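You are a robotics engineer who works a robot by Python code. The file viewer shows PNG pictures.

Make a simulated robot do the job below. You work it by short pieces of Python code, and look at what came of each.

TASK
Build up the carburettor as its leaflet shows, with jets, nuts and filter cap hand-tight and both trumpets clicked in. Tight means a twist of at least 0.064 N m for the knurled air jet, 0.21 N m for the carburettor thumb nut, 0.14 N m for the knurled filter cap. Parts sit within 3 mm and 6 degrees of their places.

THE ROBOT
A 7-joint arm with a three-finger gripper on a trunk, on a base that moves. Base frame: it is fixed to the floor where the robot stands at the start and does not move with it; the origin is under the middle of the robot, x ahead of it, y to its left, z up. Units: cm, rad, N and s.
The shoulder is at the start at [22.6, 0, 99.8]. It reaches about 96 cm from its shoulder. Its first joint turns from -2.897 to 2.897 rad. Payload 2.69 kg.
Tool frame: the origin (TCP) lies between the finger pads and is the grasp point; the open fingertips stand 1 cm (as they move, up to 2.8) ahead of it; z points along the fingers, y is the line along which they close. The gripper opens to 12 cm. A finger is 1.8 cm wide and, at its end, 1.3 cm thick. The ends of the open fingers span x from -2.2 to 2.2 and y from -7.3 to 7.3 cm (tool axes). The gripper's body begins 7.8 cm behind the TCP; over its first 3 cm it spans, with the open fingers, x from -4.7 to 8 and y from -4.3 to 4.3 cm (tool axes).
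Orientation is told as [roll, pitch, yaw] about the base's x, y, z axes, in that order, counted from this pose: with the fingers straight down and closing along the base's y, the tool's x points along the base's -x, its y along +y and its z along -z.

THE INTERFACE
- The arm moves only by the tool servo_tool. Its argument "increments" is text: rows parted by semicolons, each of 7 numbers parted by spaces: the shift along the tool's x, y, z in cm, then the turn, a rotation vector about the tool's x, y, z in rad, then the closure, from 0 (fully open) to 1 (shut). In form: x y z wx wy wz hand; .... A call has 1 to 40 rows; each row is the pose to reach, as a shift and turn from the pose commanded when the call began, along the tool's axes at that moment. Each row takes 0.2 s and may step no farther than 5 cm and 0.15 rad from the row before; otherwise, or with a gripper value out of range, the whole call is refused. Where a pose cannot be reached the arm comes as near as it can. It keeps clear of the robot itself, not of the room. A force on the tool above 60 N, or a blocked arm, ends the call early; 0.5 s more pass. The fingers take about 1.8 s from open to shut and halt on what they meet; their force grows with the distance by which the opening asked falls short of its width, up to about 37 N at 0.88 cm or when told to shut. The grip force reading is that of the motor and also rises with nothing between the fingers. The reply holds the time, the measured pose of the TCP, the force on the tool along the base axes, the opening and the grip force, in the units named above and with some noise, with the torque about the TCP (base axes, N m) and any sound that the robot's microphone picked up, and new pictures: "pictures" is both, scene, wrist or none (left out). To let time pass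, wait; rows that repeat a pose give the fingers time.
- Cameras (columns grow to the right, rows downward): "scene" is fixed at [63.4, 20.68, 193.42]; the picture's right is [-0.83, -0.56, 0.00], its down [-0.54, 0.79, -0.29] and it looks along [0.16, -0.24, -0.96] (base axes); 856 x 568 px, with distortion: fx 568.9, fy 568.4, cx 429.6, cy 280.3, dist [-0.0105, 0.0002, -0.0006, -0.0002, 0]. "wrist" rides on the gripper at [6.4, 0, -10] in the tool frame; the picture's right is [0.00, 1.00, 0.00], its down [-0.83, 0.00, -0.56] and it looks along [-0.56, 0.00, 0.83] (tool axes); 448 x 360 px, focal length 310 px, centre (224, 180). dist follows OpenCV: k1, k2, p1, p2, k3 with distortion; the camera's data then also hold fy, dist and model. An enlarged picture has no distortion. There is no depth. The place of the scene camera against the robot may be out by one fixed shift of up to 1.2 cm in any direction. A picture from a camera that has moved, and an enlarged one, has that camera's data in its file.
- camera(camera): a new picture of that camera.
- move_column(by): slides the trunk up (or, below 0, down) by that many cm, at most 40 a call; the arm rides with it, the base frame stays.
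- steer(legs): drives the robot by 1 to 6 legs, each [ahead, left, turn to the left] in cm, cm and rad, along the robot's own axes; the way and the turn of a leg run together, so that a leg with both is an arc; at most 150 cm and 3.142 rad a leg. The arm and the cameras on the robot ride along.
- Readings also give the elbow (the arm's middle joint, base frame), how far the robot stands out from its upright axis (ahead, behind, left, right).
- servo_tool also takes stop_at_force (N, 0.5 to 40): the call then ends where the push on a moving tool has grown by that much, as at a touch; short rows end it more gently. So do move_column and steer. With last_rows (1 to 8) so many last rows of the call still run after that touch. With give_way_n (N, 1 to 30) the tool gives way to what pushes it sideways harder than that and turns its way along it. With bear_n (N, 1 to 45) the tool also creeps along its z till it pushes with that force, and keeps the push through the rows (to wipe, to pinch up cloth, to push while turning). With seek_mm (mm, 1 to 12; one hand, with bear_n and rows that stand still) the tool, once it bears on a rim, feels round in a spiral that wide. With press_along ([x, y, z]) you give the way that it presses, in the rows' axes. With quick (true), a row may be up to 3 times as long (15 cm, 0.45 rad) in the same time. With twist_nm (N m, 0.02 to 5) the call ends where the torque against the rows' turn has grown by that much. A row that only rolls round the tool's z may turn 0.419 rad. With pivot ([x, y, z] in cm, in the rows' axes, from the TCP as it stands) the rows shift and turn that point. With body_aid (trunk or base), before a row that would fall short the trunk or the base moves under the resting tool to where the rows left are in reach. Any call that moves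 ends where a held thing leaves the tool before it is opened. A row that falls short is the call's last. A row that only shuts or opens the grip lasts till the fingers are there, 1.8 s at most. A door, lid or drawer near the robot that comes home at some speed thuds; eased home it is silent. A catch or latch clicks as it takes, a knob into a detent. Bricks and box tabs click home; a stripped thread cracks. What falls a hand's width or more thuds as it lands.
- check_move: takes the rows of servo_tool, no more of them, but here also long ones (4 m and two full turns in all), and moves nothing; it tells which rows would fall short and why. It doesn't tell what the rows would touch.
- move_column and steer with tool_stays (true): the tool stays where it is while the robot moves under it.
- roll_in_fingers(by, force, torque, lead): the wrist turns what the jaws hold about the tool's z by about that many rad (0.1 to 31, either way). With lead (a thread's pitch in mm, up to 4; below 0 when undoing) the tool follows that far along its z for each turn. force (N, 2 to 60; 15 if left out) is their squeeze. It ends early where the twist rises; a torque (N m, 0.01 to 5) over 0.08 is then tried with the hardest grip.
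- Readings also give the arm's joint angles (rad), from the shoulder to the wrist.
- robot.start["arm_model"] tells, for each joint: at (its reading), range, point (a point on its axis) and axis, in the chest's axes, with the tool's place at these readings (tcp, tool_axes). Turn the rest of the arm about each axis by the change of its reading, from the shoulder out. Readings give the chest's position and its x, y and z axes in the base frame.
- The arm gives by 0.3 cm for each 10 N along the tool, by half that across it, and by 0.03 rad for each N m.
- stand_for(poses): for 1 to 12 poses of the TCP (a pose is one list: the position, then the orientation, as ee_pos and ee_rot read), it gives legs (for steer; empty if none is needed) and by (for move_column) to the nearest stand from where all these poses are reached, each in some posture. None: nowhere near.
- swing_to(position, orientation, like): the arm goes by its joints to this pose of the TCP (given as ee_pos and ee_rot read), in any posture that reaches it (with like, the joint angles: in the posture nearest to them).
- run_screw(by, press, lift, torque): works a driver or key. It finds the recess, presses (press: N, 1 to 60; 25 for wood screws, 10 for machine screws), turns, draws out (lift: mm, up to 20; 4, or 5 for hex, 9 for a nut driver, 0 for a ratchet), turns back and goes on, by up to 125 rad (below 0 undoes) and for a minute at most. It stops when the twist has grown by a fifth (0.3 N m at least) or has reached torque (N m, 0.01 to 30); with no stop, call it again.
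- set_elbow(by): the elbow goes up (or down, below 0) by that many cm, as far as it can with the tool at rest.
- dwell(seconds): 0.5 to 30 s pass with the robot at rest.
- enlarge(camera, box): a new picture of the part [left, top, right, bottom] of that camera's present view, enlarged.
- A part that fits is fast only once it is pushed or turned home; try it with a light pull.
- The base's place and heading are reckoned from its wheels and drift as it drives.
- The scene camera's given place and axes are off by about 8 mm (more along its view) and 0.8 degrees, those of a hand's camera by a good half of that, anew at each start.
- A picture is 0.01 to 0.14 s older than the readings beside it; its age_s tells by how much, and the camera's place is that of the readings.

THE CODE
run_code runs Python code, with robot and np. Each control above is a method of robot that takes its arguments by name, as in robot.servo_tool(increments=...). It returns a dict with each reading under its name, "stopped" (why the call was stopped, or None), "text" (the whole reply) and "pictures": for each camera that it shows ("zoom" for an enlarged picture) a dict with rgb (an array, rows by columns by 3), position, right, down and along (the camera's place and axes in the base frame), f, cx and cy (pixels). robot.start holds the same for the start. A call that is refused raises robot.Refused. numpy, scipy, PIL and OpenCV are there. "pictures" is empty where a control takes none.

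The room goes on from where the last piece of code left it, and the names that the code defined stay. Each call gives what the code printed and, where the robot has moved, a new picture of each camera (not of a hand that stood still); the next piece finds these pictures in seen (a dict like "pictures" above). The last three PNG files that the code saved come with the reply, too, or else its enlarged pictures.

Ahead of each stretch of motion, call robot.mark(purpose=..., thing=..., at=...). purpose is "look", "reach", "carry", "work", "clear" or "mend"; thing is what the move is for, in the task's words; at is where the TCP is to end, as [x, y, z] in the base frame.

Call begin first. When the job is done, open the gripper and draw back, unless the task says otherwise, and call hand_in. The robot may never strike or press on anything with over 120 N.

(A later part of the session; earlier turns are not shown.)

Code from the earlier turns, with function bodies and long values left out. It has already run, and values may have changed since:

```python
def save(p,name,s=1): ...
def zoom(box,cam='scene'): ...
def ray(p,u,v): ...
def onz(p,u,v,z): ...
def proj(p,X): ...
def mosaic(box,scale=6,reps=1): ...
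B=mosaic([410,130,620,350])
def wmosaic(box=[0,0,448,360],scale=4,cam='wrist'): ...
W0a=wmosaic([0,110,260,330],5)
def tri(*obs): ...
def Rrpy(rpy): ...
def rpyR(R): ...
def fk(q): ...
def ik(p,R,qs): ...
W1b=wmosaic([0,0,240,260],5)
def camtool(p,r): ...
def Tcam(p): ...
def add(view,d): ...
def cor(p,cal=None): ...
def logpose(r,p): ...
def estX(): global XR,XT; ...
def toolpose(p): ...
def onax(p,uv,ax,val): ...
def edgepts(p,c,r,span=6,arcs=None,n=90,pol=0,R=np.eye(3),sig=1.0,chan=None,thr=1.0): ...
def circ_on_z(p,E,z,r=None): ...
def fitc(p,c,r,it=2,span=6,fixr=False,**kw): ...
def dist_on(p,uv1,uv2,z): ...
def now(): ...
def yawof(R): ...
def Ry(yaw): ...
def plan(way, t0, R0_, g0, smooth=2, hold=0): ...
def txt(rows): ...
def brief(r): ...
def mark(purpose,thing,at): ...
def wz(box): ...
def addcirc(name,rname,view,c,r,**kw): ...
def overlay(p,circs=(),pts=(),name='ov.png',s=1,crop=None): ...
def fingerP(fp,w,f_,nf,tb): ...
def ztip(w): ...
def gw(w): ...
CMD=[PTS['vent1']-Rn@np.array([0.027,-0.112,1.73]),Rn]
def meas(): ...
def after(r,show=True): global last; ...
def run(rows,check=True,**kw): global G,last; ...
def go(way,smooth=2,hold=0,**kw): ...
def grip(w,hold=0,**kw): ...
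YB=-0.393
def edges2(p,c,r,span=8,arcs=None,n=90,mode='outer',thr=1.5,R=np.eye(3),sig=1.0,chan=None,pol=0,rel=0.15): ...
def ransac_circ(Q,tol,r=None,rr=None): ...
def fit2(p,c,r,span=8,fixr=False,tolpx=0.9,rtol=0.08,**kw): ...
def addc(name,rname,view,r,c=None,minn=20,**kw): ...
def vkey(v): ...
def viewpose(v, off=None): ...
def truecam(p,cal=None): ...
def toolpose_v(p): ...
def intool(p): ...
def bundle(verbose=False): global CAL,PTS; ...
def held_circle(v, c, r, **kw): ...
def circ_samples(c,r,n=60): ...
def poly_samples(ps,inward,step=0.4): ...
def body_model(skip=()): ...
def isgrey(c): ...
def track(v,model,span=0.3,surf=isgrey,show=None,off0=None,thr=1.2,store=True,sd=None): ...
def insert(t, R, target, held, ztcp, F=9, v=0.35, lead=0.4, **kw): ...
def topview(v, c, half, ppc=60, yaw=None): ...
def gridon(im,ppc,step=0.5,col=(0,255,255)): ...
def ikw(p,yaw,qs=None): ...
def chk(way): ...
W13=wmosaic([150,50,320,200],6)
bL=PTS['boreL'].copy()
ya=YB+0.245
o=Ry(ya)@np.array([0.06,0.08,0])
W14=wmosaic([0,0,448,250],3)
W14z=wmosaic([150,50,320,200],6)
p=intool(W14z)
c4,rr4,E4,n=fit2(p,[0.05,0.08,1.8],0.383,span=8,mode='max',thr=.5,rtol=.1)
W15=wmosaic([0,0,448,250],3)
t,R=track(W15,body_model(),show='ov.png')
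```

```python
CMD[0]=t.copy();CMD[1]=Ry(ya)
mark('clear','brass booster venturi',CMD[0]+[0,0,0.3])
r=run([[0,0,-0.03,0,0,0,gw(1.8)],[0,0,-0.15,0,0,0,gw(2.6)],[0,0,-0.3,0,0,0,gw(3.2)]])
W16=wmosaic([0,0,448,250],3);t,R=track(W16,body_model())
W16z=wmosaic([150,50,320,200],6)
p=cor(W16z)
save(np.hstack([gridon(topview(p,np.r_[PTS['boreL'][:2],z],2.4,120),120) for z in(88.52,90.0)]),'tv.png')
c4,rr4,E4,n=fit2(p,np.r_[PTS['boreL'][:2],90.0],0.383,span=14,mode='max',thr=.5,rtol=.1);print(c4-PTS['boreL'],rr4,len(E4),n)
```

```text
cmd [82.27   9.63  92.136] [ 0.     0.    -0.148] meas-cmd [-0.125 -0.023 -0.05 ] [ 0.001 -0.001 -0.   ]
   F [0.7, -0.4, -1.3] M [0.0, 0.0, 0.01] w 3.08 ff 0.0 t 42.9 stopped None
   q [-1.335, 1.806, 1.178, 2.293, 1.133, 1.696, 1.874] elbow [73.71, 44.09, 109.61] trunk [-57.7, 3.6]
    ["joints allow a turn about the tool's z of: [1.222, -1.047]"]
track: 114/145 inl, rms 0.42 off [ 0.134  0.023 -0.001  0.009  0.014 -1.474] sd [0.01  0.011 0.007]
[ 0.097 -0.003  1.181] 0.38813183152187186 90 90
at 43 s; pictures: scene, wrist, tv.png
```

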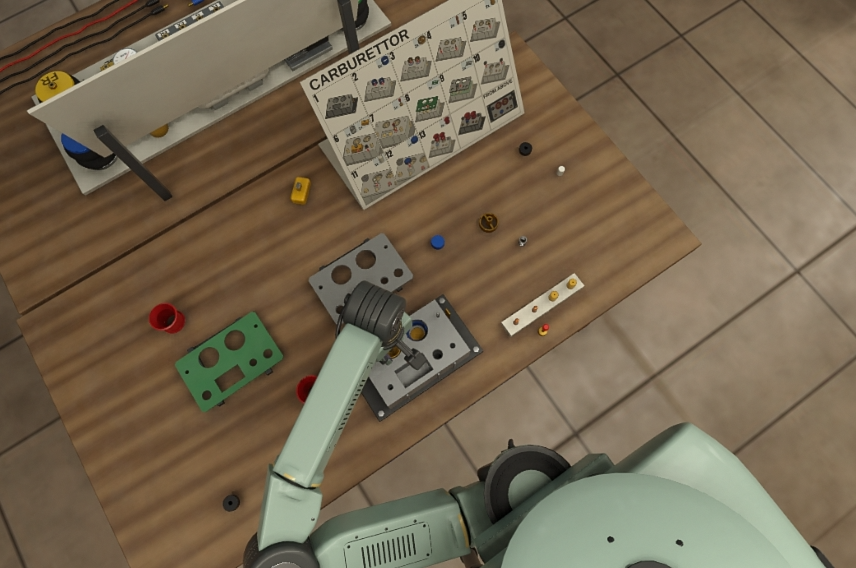

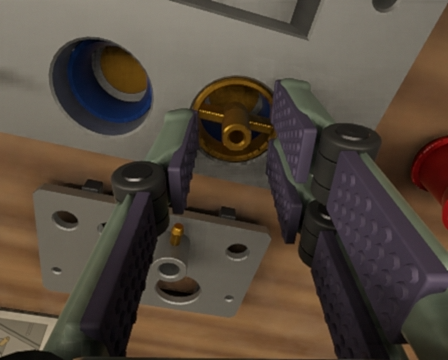

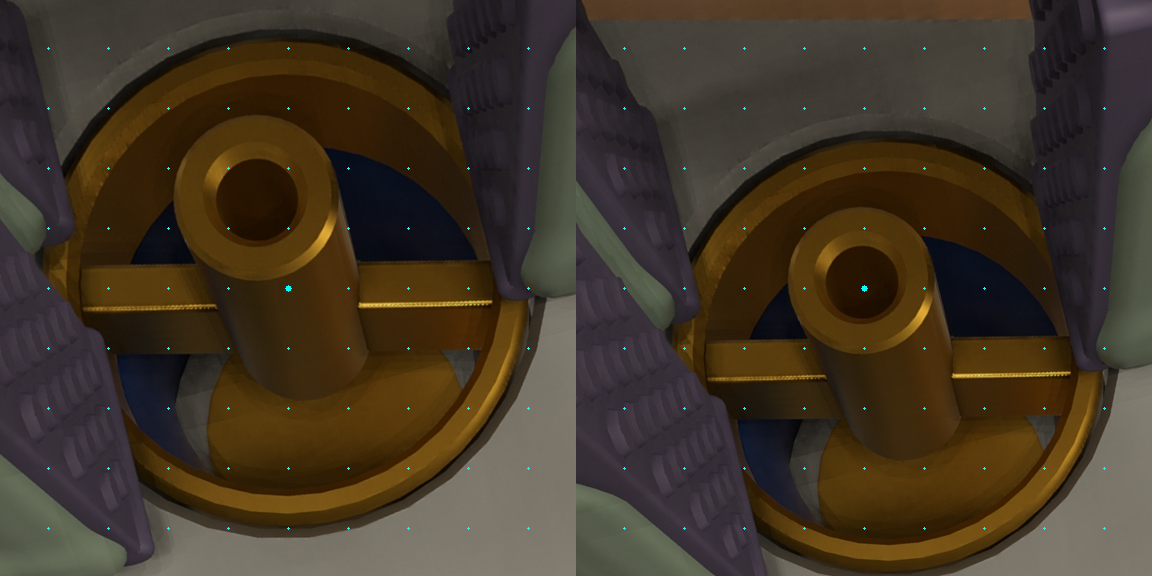

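```python
CMD[0]=t.copy()
tg=PTS['aux1']+[0,0,-0.85+ztip(1.0)]
yk=YB-1.0
tg=tg-Ry(yk)@np.array([0.06,0.08,0])
mark('reach','brass booster venturi',tg)
t=CMD[0]
r=go([(t+[0,0,3.5],None,None,2),(np.r_[t[:2]*0.25+tg[:2]*0.75,95],YB-0.8,gw(3.2)),(tg+[0,0,4],yk,gw(3.2),3),(tg,None,None,1.3)])
W17=wmosaic([150,50,320,200],6);save(W17,'W17.png')
t,R=toolpose_v(W17);print(R.T@(PTS['aux1']-t))
p=intool(W17)
save(np.hstack([gridon(topview(p,[0,0,z],2.4,100,yaw=0),100) for z in(1.8,3.3)]),'tv.png')
```

```text
cmd [ 81.183 -24.107  86.302] [ 0.     0.    -1.393] meas-cmd [ 0.006 -0.128  0.152] [ 0.    -0.003 -0.003]
   F [-1.2, -0.4, 0.4] M [0.01, 0.04, -0.04] w 3.08 ff 0.1 t 47.2 stopped None
   q [-0.305, 1.733, 1.464, 1.705, 1.396, 1.651, 2.74] elbow [85.56, 11.62, 106.3] trunk [-57.7, 3.6]
    ["joints allow a turn about the tool's z of: [0.175, -5.76]"]
[0.218 0.1   1.996]
at 47 s; pictures: scene, wrist, W17.png, tv.png
```

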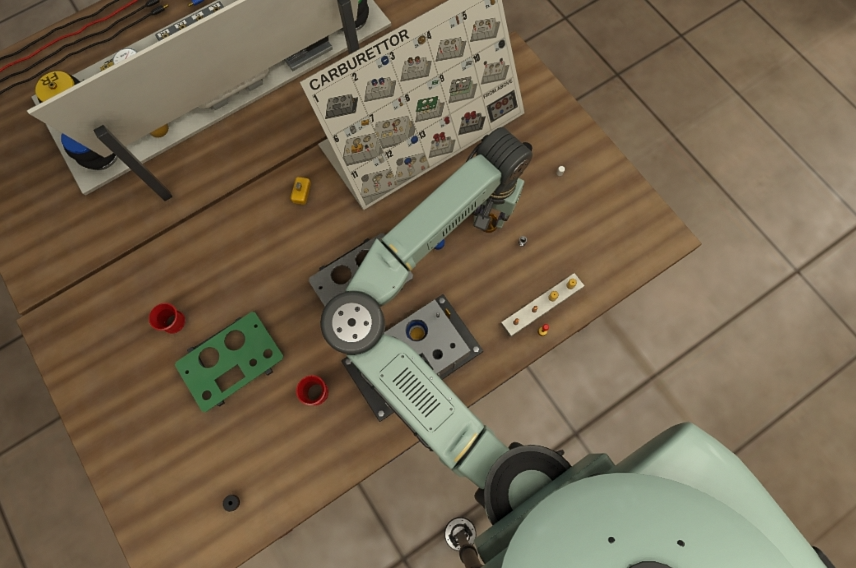

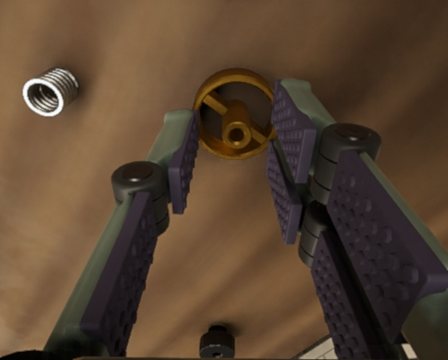

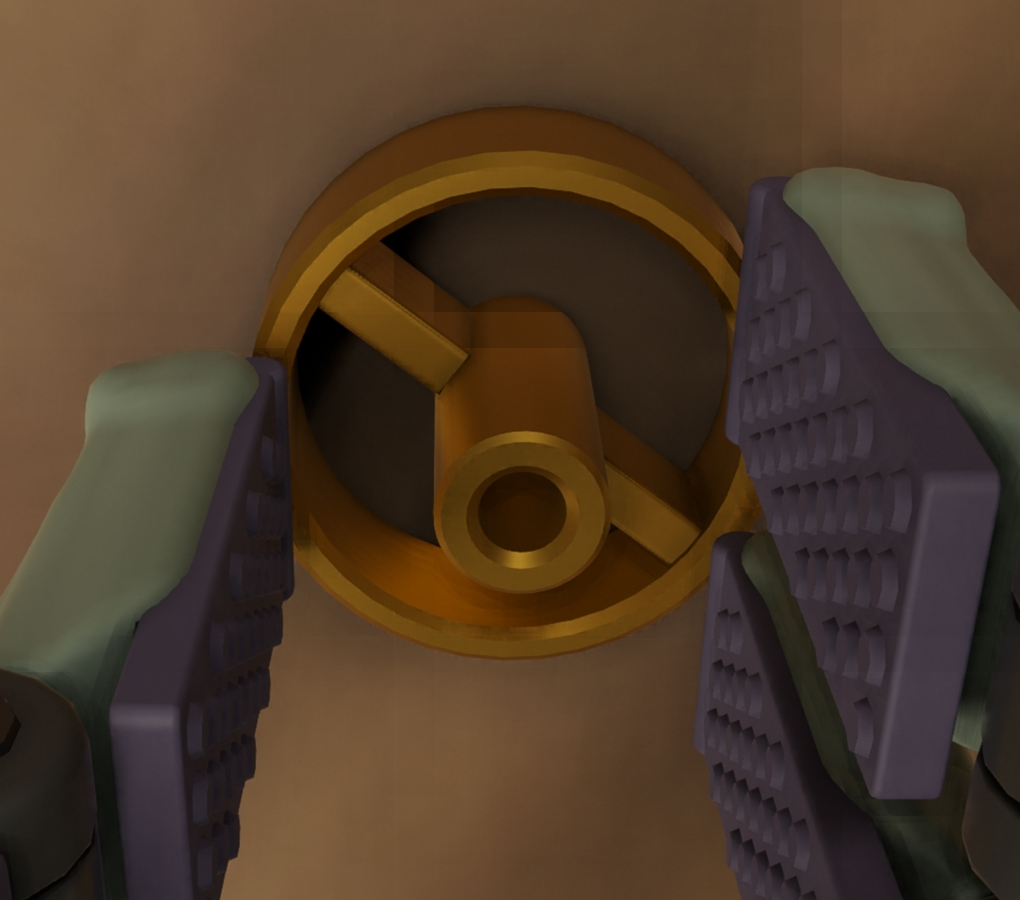

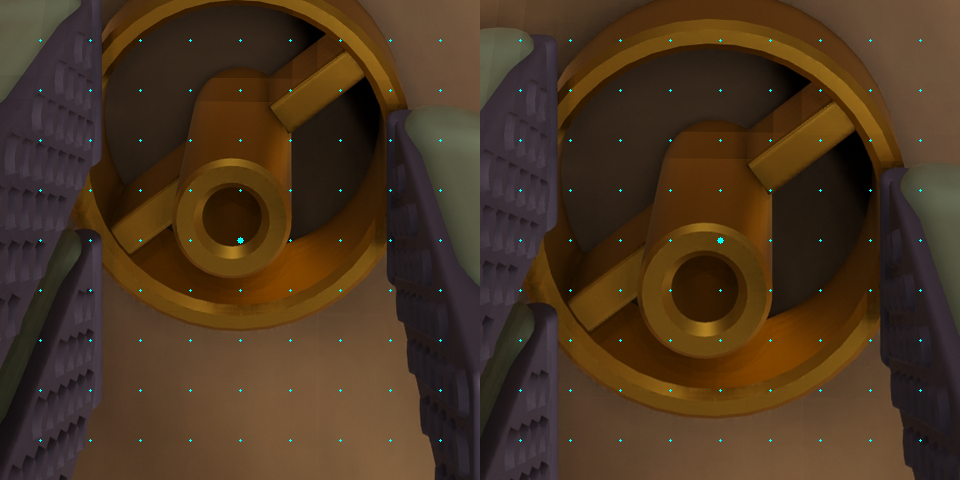

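```python
W17s=wz([15,60,90,120]);W17n=wz([180,300,255,360])
r=run([[0.13,0,0.03,0,0,0,gw(1.6)],[0.13,0,0.03,0,0,0,gw(0.65)],[0.13,0,0.03,0,0,0,gw(0.65)]])
if 0.9<r['gripper_width']<1.2:
    b=PTS['boreR'].copy();t=CMD[0];ya=YB+0.635
    o=Ry(ya)@np.array([0.055,0.075,0])
    mark('carry','brass booster venturi',b-o+[0,0,3.0])
    r=go([(t+[0,0,4.5],None,None,2.5),(np.r_[t[:2]*0.7+b[:2]*0.3,96.5],YB-0.35,None),(np.r_[t[:2]*0.08+b[:2]*0.92,97],ya-0.1,None),(b-o+[0,0,5.3],ya,None,1.5)])
    W18=wmosaic([0,0,448,250],3);t,R=track(W18,body_model(),show='ov.png')
    print(t,rpyR(R),'bore in tool',R.T@(PTS['boreR']-t))
    W18z=wmosaic([150,50,320,200],6);save(W18z,'W14z.png')
    p=intool(W18z)
    c4,rr4,E4,n=fit2(p,[0.05,0.08,1.7],0.383,span=8,mode='max',thr=.5,rtol=.1);print(c4,rr4,len(E4),n)
```

```text
cmd [ 81.16  -23.979  86.272] [ 0.     0.    -1.393] meas-cmd [-0.11  -0.047  0.163] [ 0.    -0.003 -0.002]
   F [0.1, 1.3, 0.1] M [0.03, 0.01, 0.0] w 0.84 ff 20.8 t 48.3 stopped None
   q [-0.307, 1.733, 1.464, 1.709, 1.396, 1.649, 2.737] elbow [85.56, 11.62, 106.3] trunk [-57.7, 3.6]
    ['mean force: [0.18, -0.01, 0.12]', "joints allow a turn about the tool's z of: [0.175, -5.76]"]
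at 48 s; pictures: scene, wrist, 438_zoom.png, 439_zoom.png
```

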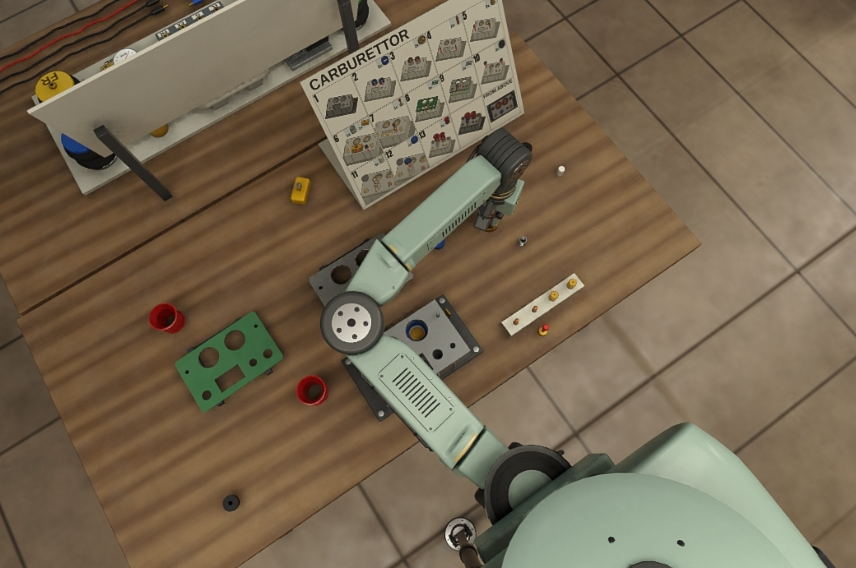

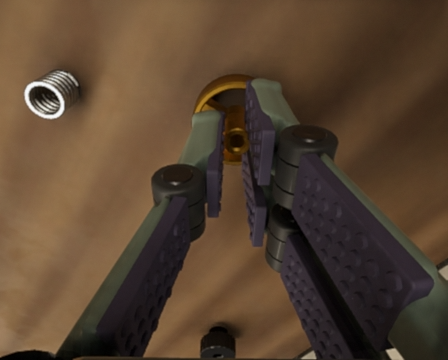

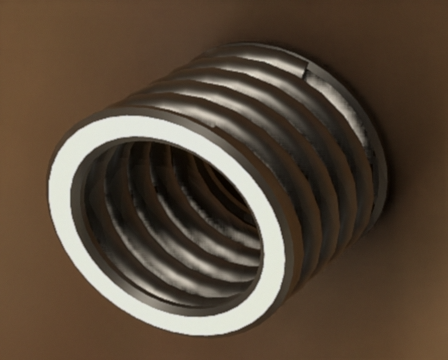

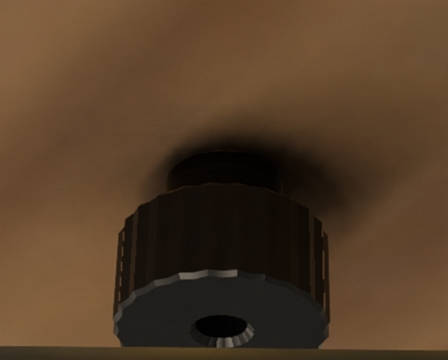

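```python
W18z=wmosaic([150,50,320,200],6);save(W18z,'W14z.png')
p=intool(W18z)
c4,rr4,E4,n=fit2(p,[0.05,0.08,1.7],0.383,span=8,mode='max',thr=.5,rtol=.1);print(c4,rr4,len(E4),n)
```

```text
[-0.039  0.099  1.7  ] 0.38155953457418323 90 90
at 48 s; pictures: W14z.png
```

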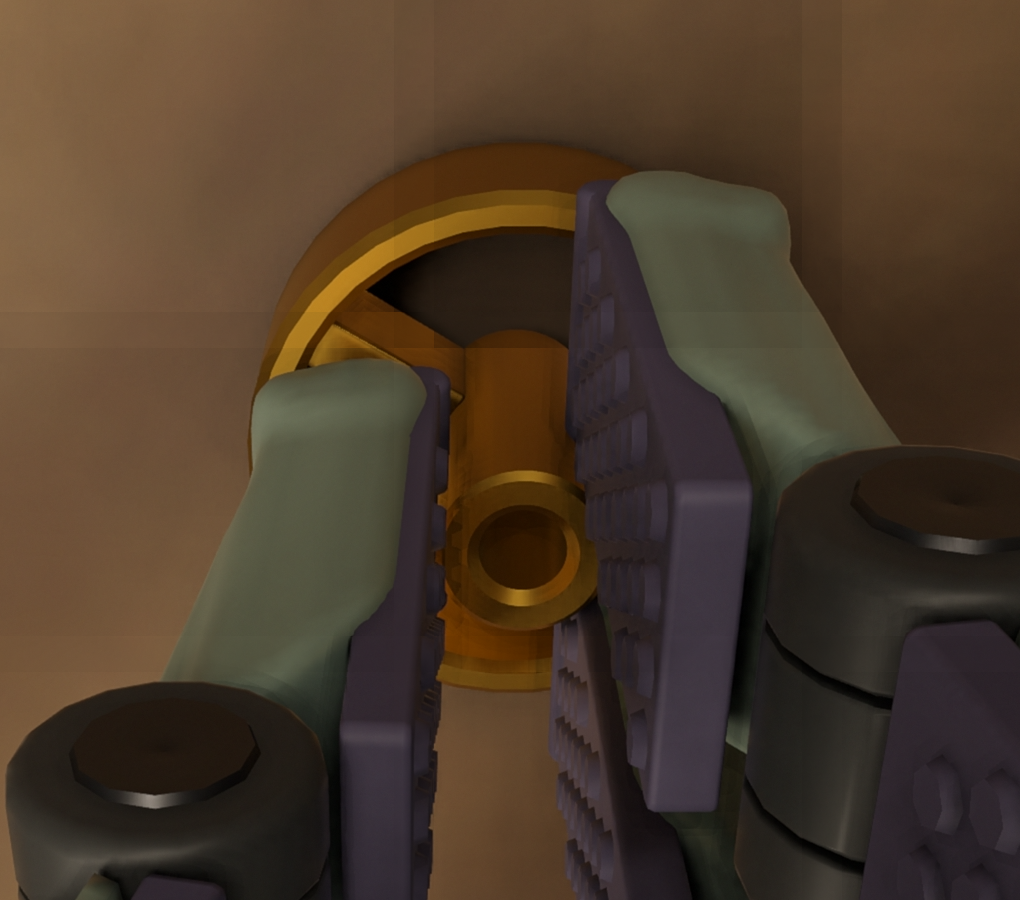

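```python
a=onz(p,368,290,4.4);b_=onz(p,465,347,4.4);d=a-b_;ang1=np.arctan2(d[0],-d[1])
a=onz(p,333,323,3.3);b_=onz(p,460,397,3.3);d=a-b_;ang2=np.arctan2(d[0],-d[1]);print(np.degrees([ang1,ang2]))
b=PTS['boreR'].copy();t=CMD[0];ya=YB+(ang1+ang2)/2
o=Ry(ya)@np.array([-0.05,0.1,0])
mark('carry','brass booster venturi',b-o+[0,0,3.0])
r=go([(t+[0,0,4.5],None,None,2.5),(np.r_[t[:2]*0.7+b[:2]*0.3,96.5],YB-0.4,None),(np.r_[t[:2]*0.08+b[:2]*0.92,97],ya-0.1,None),(b-o+[0,0,5.3],ya,None,1.5)])
W18=wmosaic([0,0,448,250],3);t,R=track(W18,body_model(),show='ov.png')
print(t,rpyR(R),'bore in tool',R.T@(PTS['boreR']-t))
W18z=wmosaic([150,50,320,200],6);save(W18z,'W14z.png')
p=intool(W18z)
c4,rr4,E4,n=fit2(p,[-0.04,0.1,1.7],0.383,span=8,mode='max',thr=.5,rtol=.1);print(c4,rr4,len(E4),n)
```

```text
[30.708 30.913]
cmd [79.957  4.221 94.117] [0.    0.    0.145] meas-cmd [ 0.056 -0.028  0.04 ] [-0.006 -0.    -0.003]
   F [-0.4, 0.8, -0.2] M [0.01, 0.01, 0.03] w 0.8 ff 25.5 t 52.2 stopped None
   q [-1.199, 1.909, 1.162, 2.274, 1.051, 1.635, 1.454] elbow [76.0, 40.11, 113.32] trunk [-57.7, 3.6]
    ["joints allow a turn about the tool's z of: [1.745, -0.698]"]
track: 101/110 inl, rms 0.47 off [-0.028 -0.021 -0.034  0.003  0.018 -0.561] sd [0.012 0.012 0.008]
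[79.979  4.211 94.109] [-0.007 -0.001  0.141] bore in tool [-0.026  0.148  5.291]
[-0.046  0.112  1.7  ] 0.38212767536339615 75 90
at 52 s; pictures: scene, wrist, ov.png, W14z.png
```

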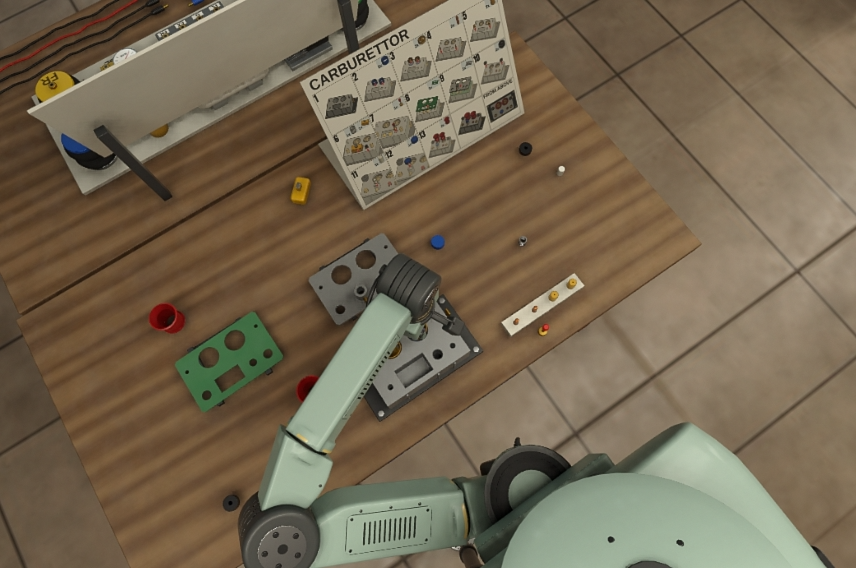

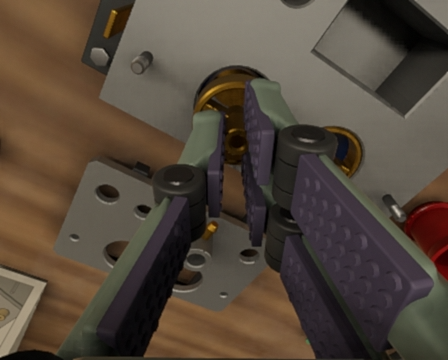

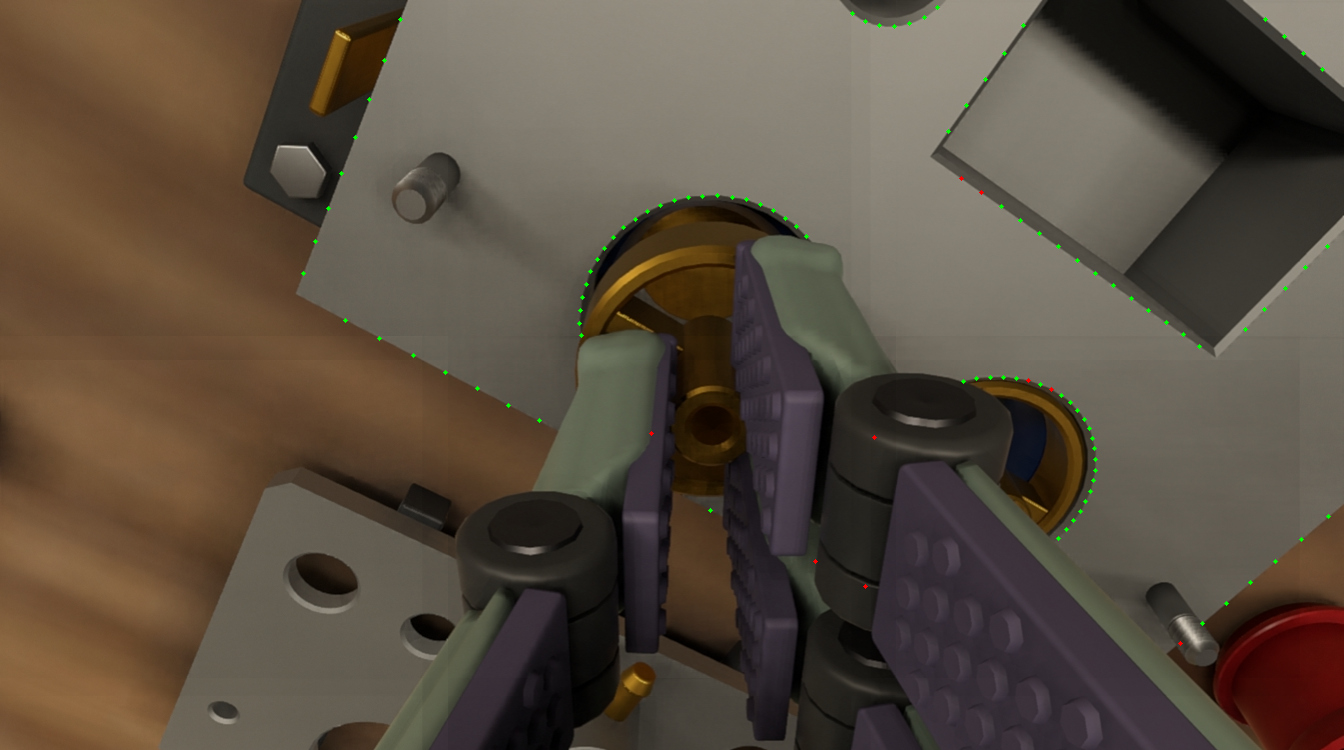

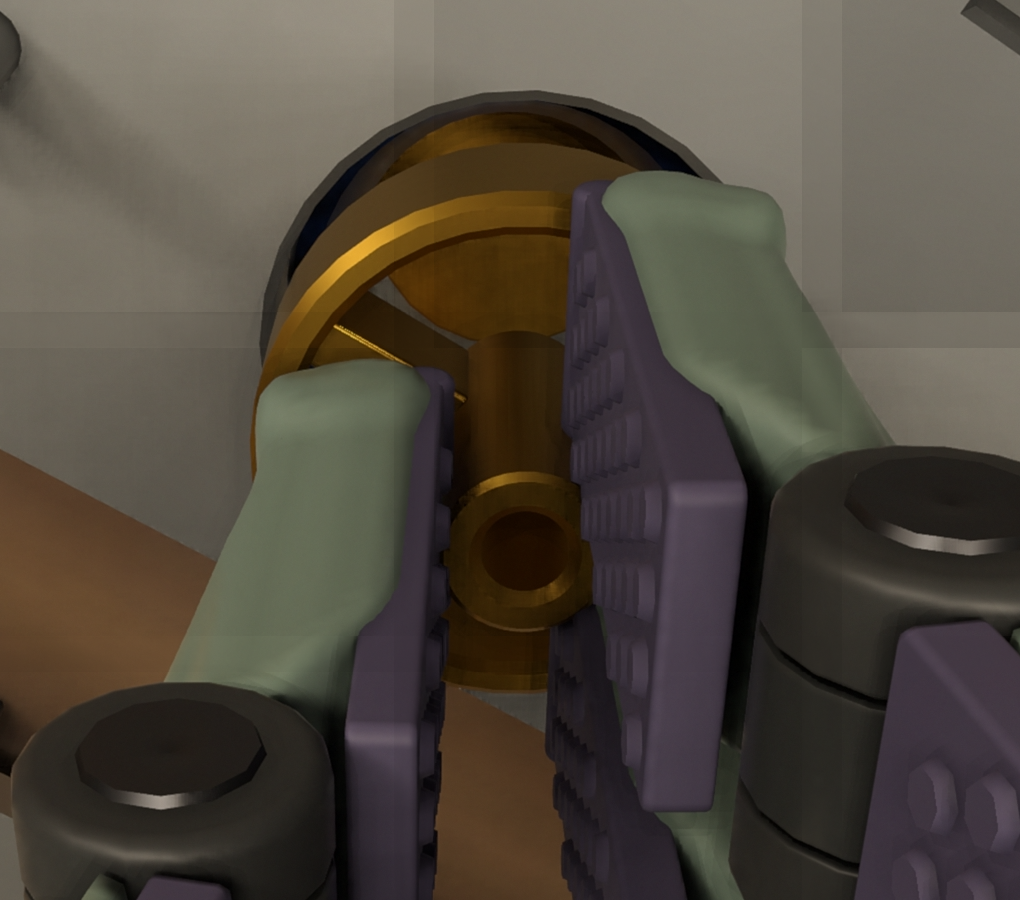

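```python
r=insert(t,R,PTS['boreR'],[-0.05,0.115,4.4],91.6,F=6,v=0.3)
W19=wmosaic([0,0,448,250],3);t,R=track(W19,body_model())
print(t,rpyR(R),'bore in tool',R.T@(PTS['boreR']-t))
if t[2]<92.05:
    CMD[0]=t.copy();CMD[1]=Ry(ya)
    mark('clear','brass booster venturi',CMD[0]+[0,0,0.3])
    r=run([[0,0,-0.03,0,0,0,gw(1.8)],[0,0,-0.15,0,0,0,gw(2.6)],[0,0,-0.3,0,0,0,gw(3.0)]])
    W20=wmosaic([0,0,448,250],3);t,R=track(W20,body_model())
    W20z=wmosaic([150,50,320,200],6)
    p=cor(W20z)
    save(np.hstack([gridon(topview(p,np.r_[PTS['boreR'][:2],z],2.4,120),120) for z in(88.62,90.15)]),'tv.png')
```

```text
cmd [79.838  4.18  91.861] [-0.006 -0.     0.14 ] meas-cmd [0. 0. 0.] [0. 0. 0.]
   F [0.2, 0.1, 1.5] M [0.0, -0.02, 0.0] w 0.8 ff 24.8 t 55.2 stopped stopped in row 11: the force on the tool changed by as much as was asked; the commanded pose now lies on the row's line, as far along as the tool got
   q [-1.204, 1.902, 1.213, 2.307, 1.089, 1.592, 1.449] elbow [76.11, 40.22, 112.77] trunk [-57.7, 3.6]
    ["joints allow a turn about the tool's z of: [1.745, -0.873]", "stopped in row 11: the force on the tool changed by as much as was asked; the commanded pose now lies on the row's line, as far along as the tool got"]
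track: 81/100 inl, rms 0.50 off [ 0.047  0.103  0.001  0.015  0.006 -0.795] sd [0.01  0.01  0.008]
[79.923  4.219 91.874] [-0.006 -0.001  0.139] bore in tool [-0.082  0.117  3.056]
cmd [79.923  4.219 92.174] [0.    0.    0.145] meas-cmd [-0.096 -0.155  0.03 ] [-0.006  0.001 -0.   ]
   F [0.0, -0.3, -0.2] M [-0.01, 0.0, -0.02] w 2.89 ff 0.1 t 56.3 stopped None
   q [-1.204, 1.904, 1.208, 2.304, 1.084, 1.595, 1.445] elbow [75.88, 40.35, 112.98] trunk [-57.7, 3.6]
    ["joints allow a turn about the tool's z of: [1.745, -0.698]"]
track: 81/103 inl, rms 0.44 off [ 0.08   0.15  -0.06  -0.048  0.017  0.036] sd [0.01  0.01  0.008]
at 56 s; pictures: scene, wrist, tv.png
```

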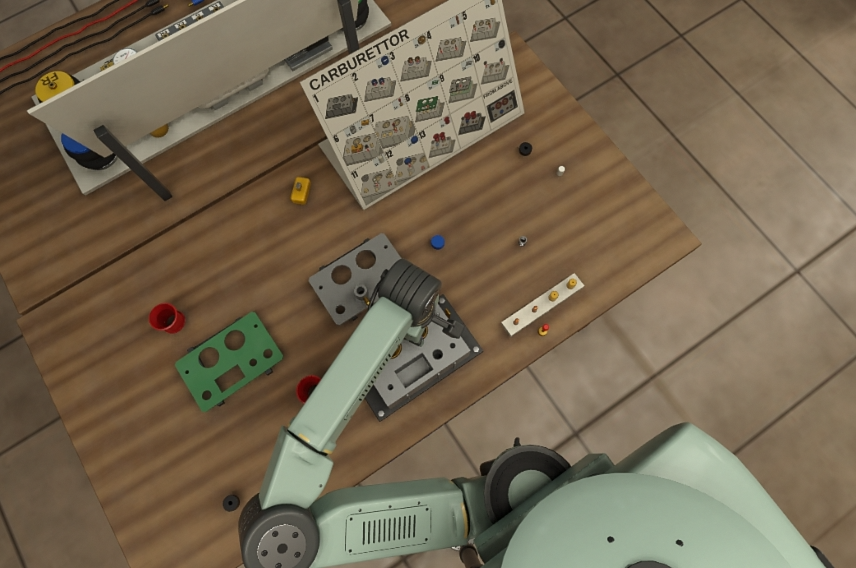

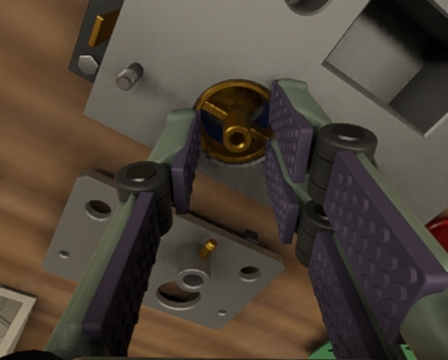

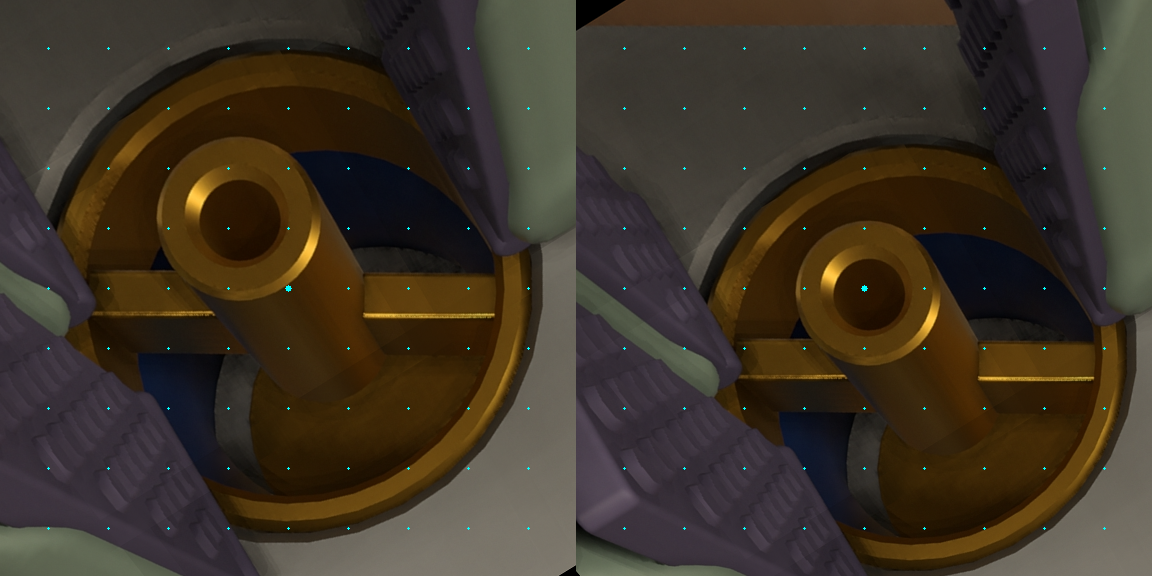

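```python
CMD[0]=t.copy()
ims=[]
for k,h in(('tube1',1.3),('tube2',1.3),('jet2',1.3)):
    ims.append(np.hstack([gridon(topview(cor(v),np.r_[PTS[k][:2],z],h,130),130,0.2) for v,z in((B,PTS[k][2]),(W1b,PTS[k][2]),(W1b,83.44),(W0a,PTS[k][2]),(W0a,83.44))]))
save(np.vstack(ims),'tv.png')
print(tri((cor(B),(816,1183)),(cor(W0a),(1066,220))),tri((cor(B),(796,1206)),(cor(W0a),(1071,150))))
```

```text
(array([ 60.172, -10.24 ,  86.147]), [0.006075851245671903, 0.006075851245664068]) (array([ 60.196, -10.242,  82.58 ]), [0.005259474512739318, 0.005259474512738418])
at 56 s; pictures: tv.png
```

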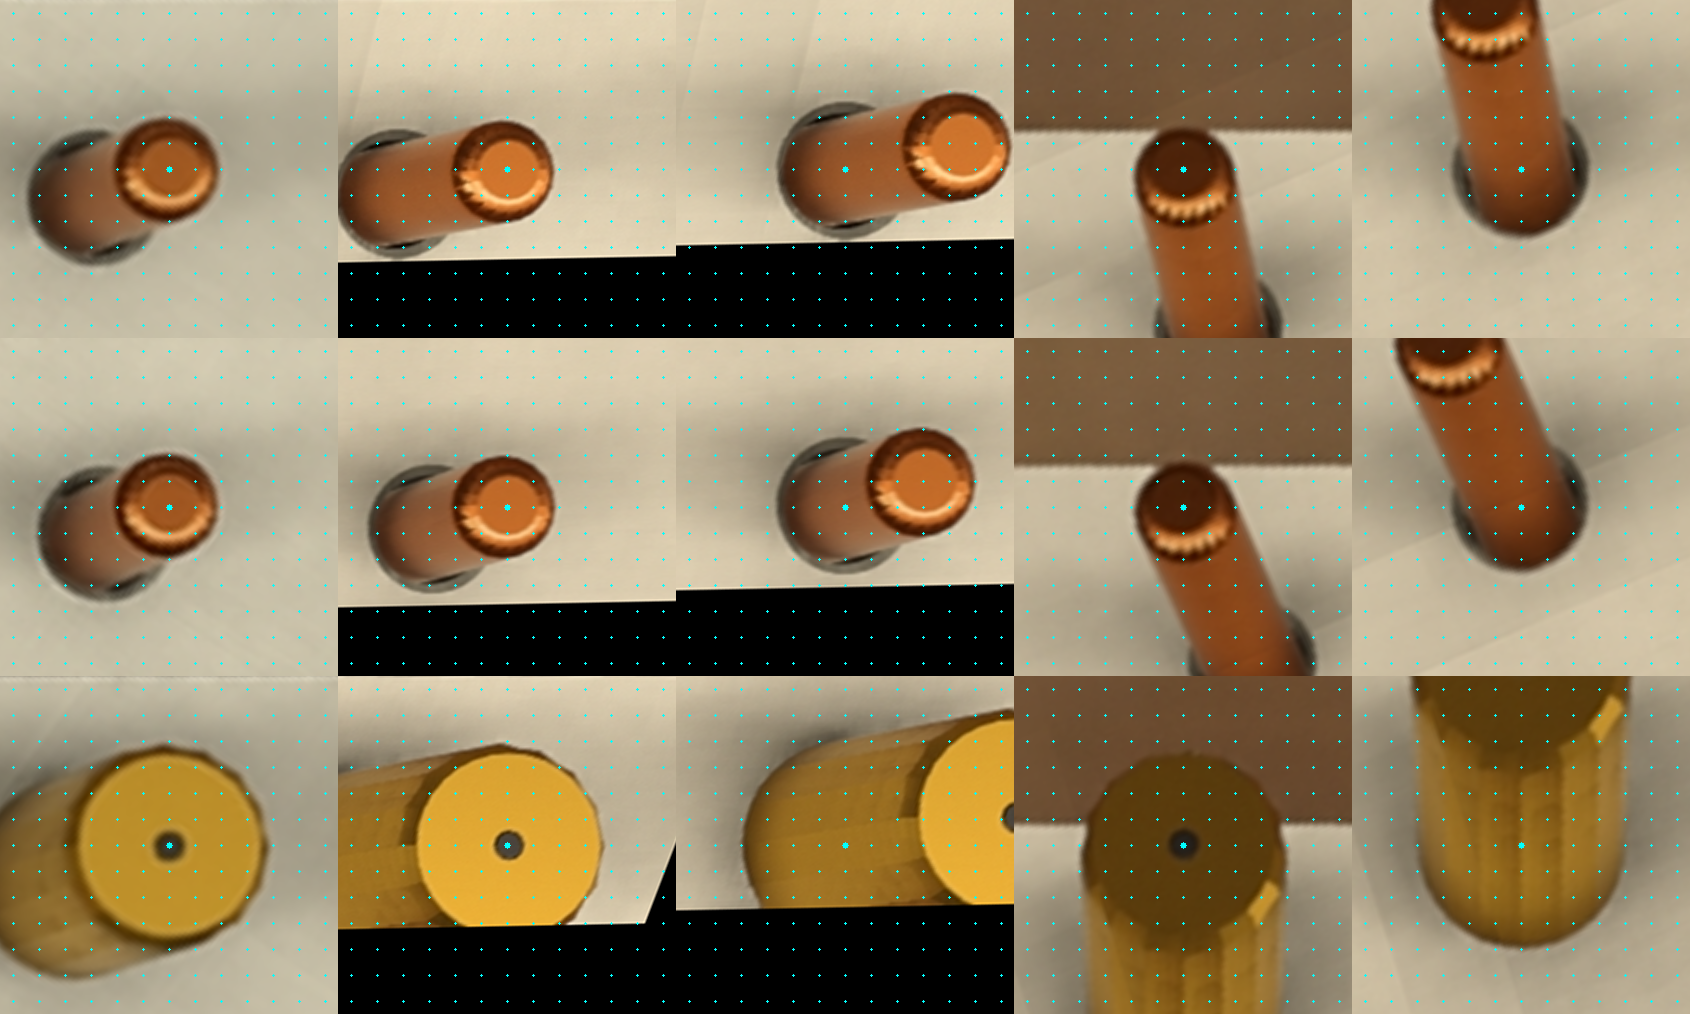

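```python
HT=np.array([0.65,0.02,0])
yk=YB
tg=PTS['tube2']+[0,0,-1.0+ztip(0.8)]-Ry(yk)@HT
mark('reach','copper emulsion tube',tg)
t=CMD[0]
r=go([(t+[0,0,3.3],None,None,2),(np.r_[t[:2]*0.15+tg[:2]*0.85,95],yk,gw(2.4)),(tg+[0,0,4],yk,gw(2.4),2.5),(tg,None,None,1.3)])
W21=wmosaic([150,30,320,180],6);save(W21,'W21.png')
t,R=toolpose_v(W21);print(R.T@(PTS['tube2']-t))
p=intool(W21)
save(np.hstack([gridon(topview(p,[0.65,0,z],1.5,150,yaw=0),150,.2) for z in(1.65,3.64)]),'tv.png')
```

```text
cmd [66.051 -8.808 87.091] [ 0.     0.    -0.393] meas-cmd [-0.092 -0.09   0.063] [-0.002 -0.004  0.002]
   F [0.4, 0.4, -1.3] M [-0.01, 0.03, 0.0] w 2.39 ff 0.0 t 59.6 stopped None
   q [-0.6, 1.843, 1.312, 2.41, 1.204, 1.534, 1.309] elbow [85.26, 21.99, 110.66] trunk [-57.7, 3.6]
    ["joints allow a turn about the tool's z of: [1.745, -4.363]"]
[0.611 0.138 1.797]
at 60 s; pictures: scene, wrist, W21.png, tv.png
```

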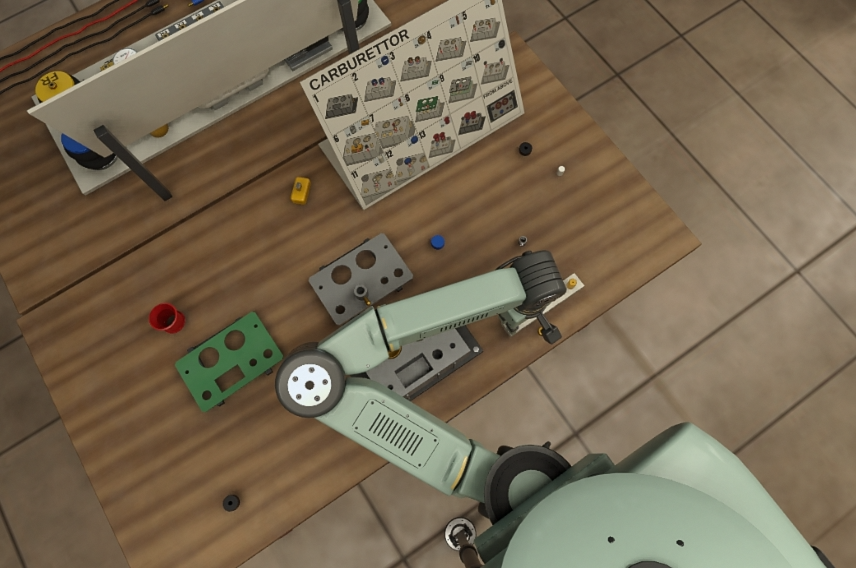

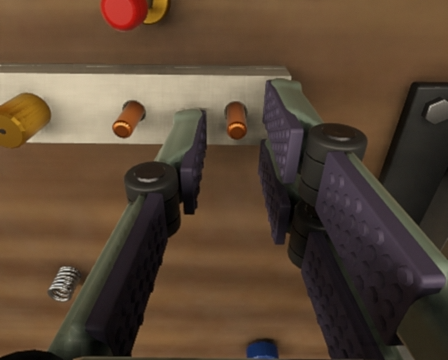

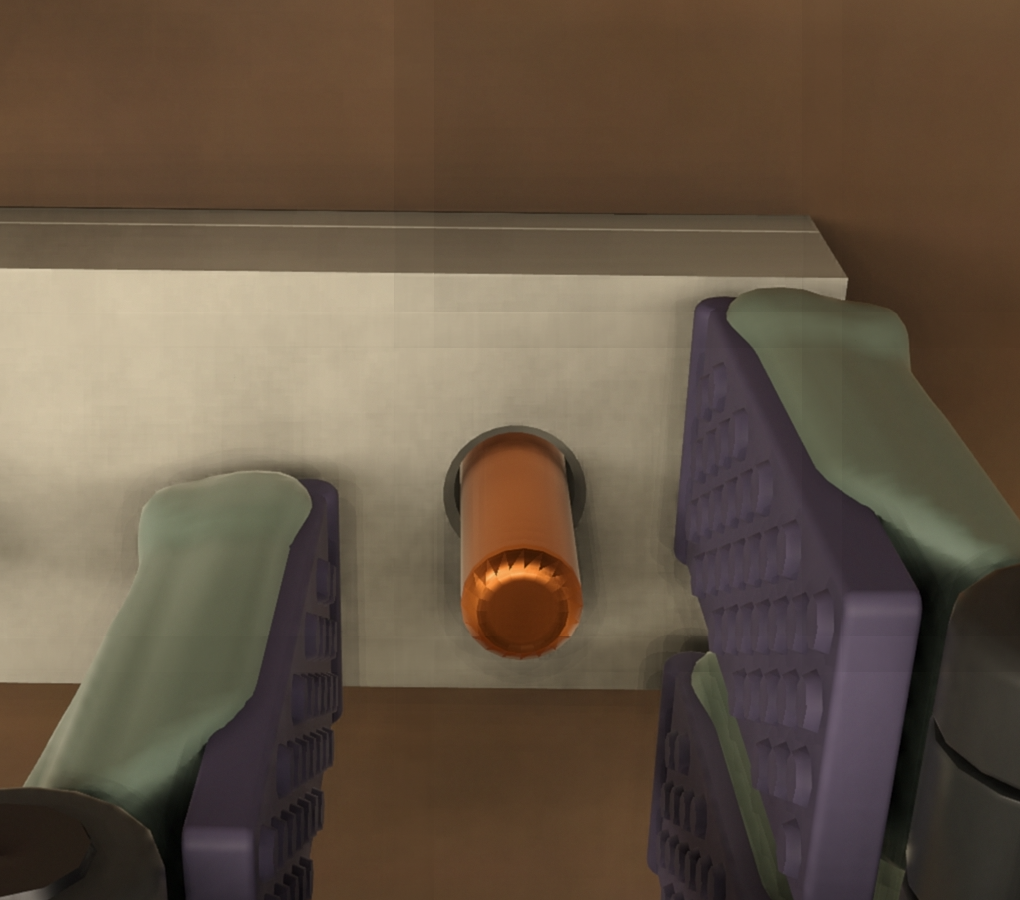

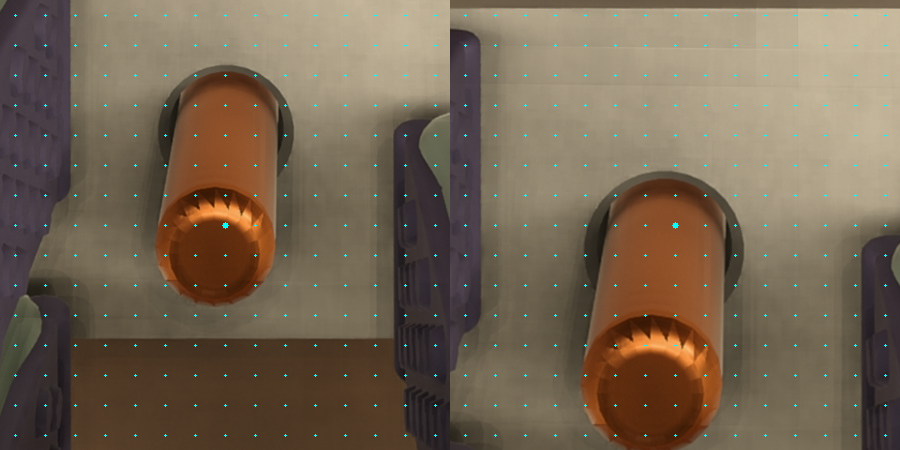

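```python
ZR=PTS['rack_a'][2]
for k in('tube1','tube2'):
    for v in(W1b,B): print(k,fit2(cor(v),np.r_[PTS[k][:2],ZR],0.52,span=4,arcs=[(-80,80)] if v is W1b else [(20,220)])[:2])
def iswhite(c):
    s=c.sum();return s>300 and c[2]/s>0.265 and c[0]>=c[2]
def rack_model():
    M=[poly_samples([PTS[k] for k in('rack_a','rack_b','rack_c','rack_d')],True,0.3)]+[circ_samples(np.r_[PTS[k][:2],ZR],0.525,24) for k in('tube1','tube2')]
    return np.vstack([m[0] for m in M]),np.vstack([m[1] for m in M])
W21f=wmosaic([0,0,448,200],3)
t,R=track(W21f,rack_model(),surf=iswhite,show='ov.png',thr=2)
print(t,'tube2 in tool',R.T@(PTS['tube2']-t))
p=intool(W21)
for z in(3.5,3.64,3.8): print(z,fit2(p,[0.48+(3.64-z)*.4,0.07,z],0.525,span=10,arcs=[(150,390)])[:2])
W21p=wz([95,0,180,50])
```

```text
tube1 (array([ 63.753, -12.725,  83.443]), np.float64(0.5260440958793838))
tube1 (array([ 63.773, -12.723,  83.443]), np.float64(0.5212667463395911))
tube2 (array([65.472, -8.544, 83.443]), np.float64(0.5266584469454536))
tube2 (array([65.491, -8.536, 83.443]), np.float64(0.5182599182153679))
track: 86/89 inl, rms 0.36 off [-0.038  0.084 -0.295  0.     0.019  0.088] sd [0.012 0.012 0.017]
[65.93  -8.812 86.931] tube2 in tool [0.543 0.073 1.502]
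3.5 (array([0.535, 0.071, 3.5  ]), np.float64(0.5272442241439375))
3.64 (array([0.479, 0.077, 3.64 ]), np.float64(0.5329174516843422))
3.8 (array([0.416, 0.083, 3.8  ]), np.float64(0.5394027394239584))
at 60 s; pictures: ov.png
```

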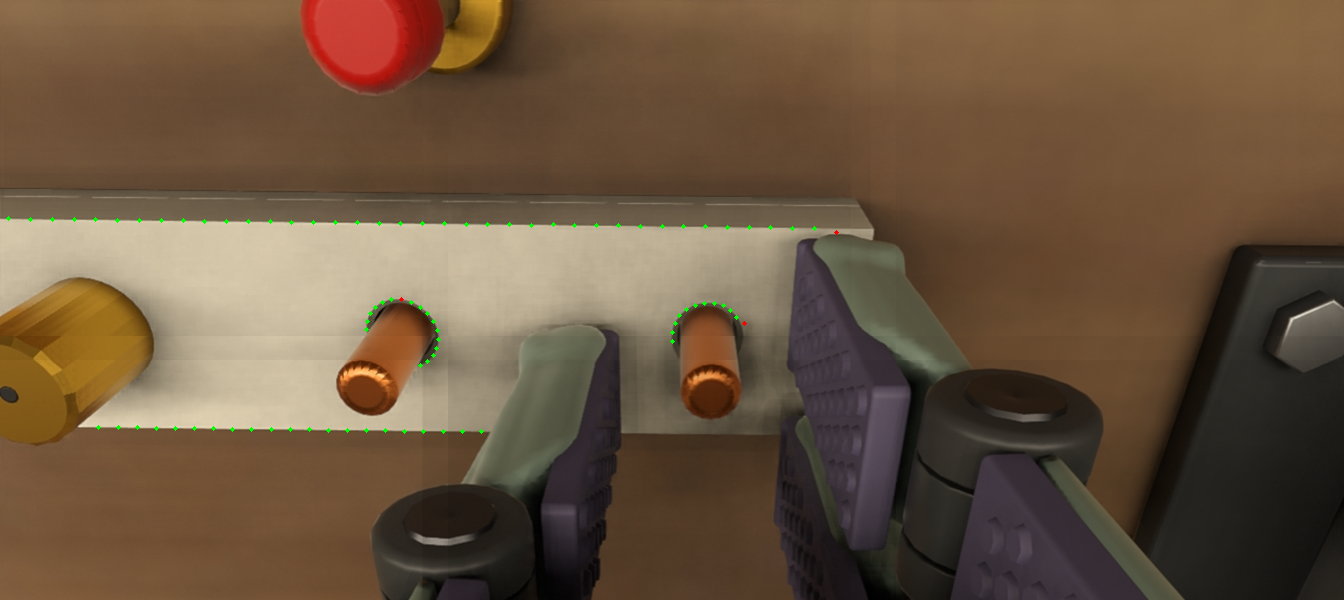

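```python
CMD[0]=t.copy()
s=[-0.12,0.05,-0.1,0,0,0]
r=run([s+[gw(1.5)],s+[gw(0.5)],s+[gw(0.5)]])
W22=wmosaic([150,30,320,180],6);save(W22,'W22.png')
W22f=wmosaic([0,0,448,200],3)
t,R=track(W22f,rack_model(),surf=iswhite,thr=2)
print(t,'tube2 in tool',R.T@(PTS['tube2']-t))
```

```text
cmd [66.06  -8.812 87.031] [ 0.     0.    -0.393] meas-cmd [ 0.019 -0.004  0.123] [-0.001 -0.005  0.002]
   F [-0.5, -0.1, -0.2] M [0.01, 0.03, 0.0] w 0.81 ff 13.9 t 60.5 stopped None
   q [-0.602, 1.843, 1.311, 2.407, 1.203, 1.536, 1.314] elbow [85.26, 21.99, 110.66] trunk [-57.7, 3.6]
    ['mean force: [0.07, 0.0, -0.34]', "joints allow a turn about the tool's z of: [1.745, -4.363]"]
track: 89/93 inl, rms 0.36 off [-0.023 -0.053 -0.152  0.011  0.015  0.963] sd [0.011 0.012 0.017]
[66.066 -8.838 87.038] tube2 in tool [0.682 0.045 1.607]
at 61 s; pictures: scene, wrist, W22.png
```

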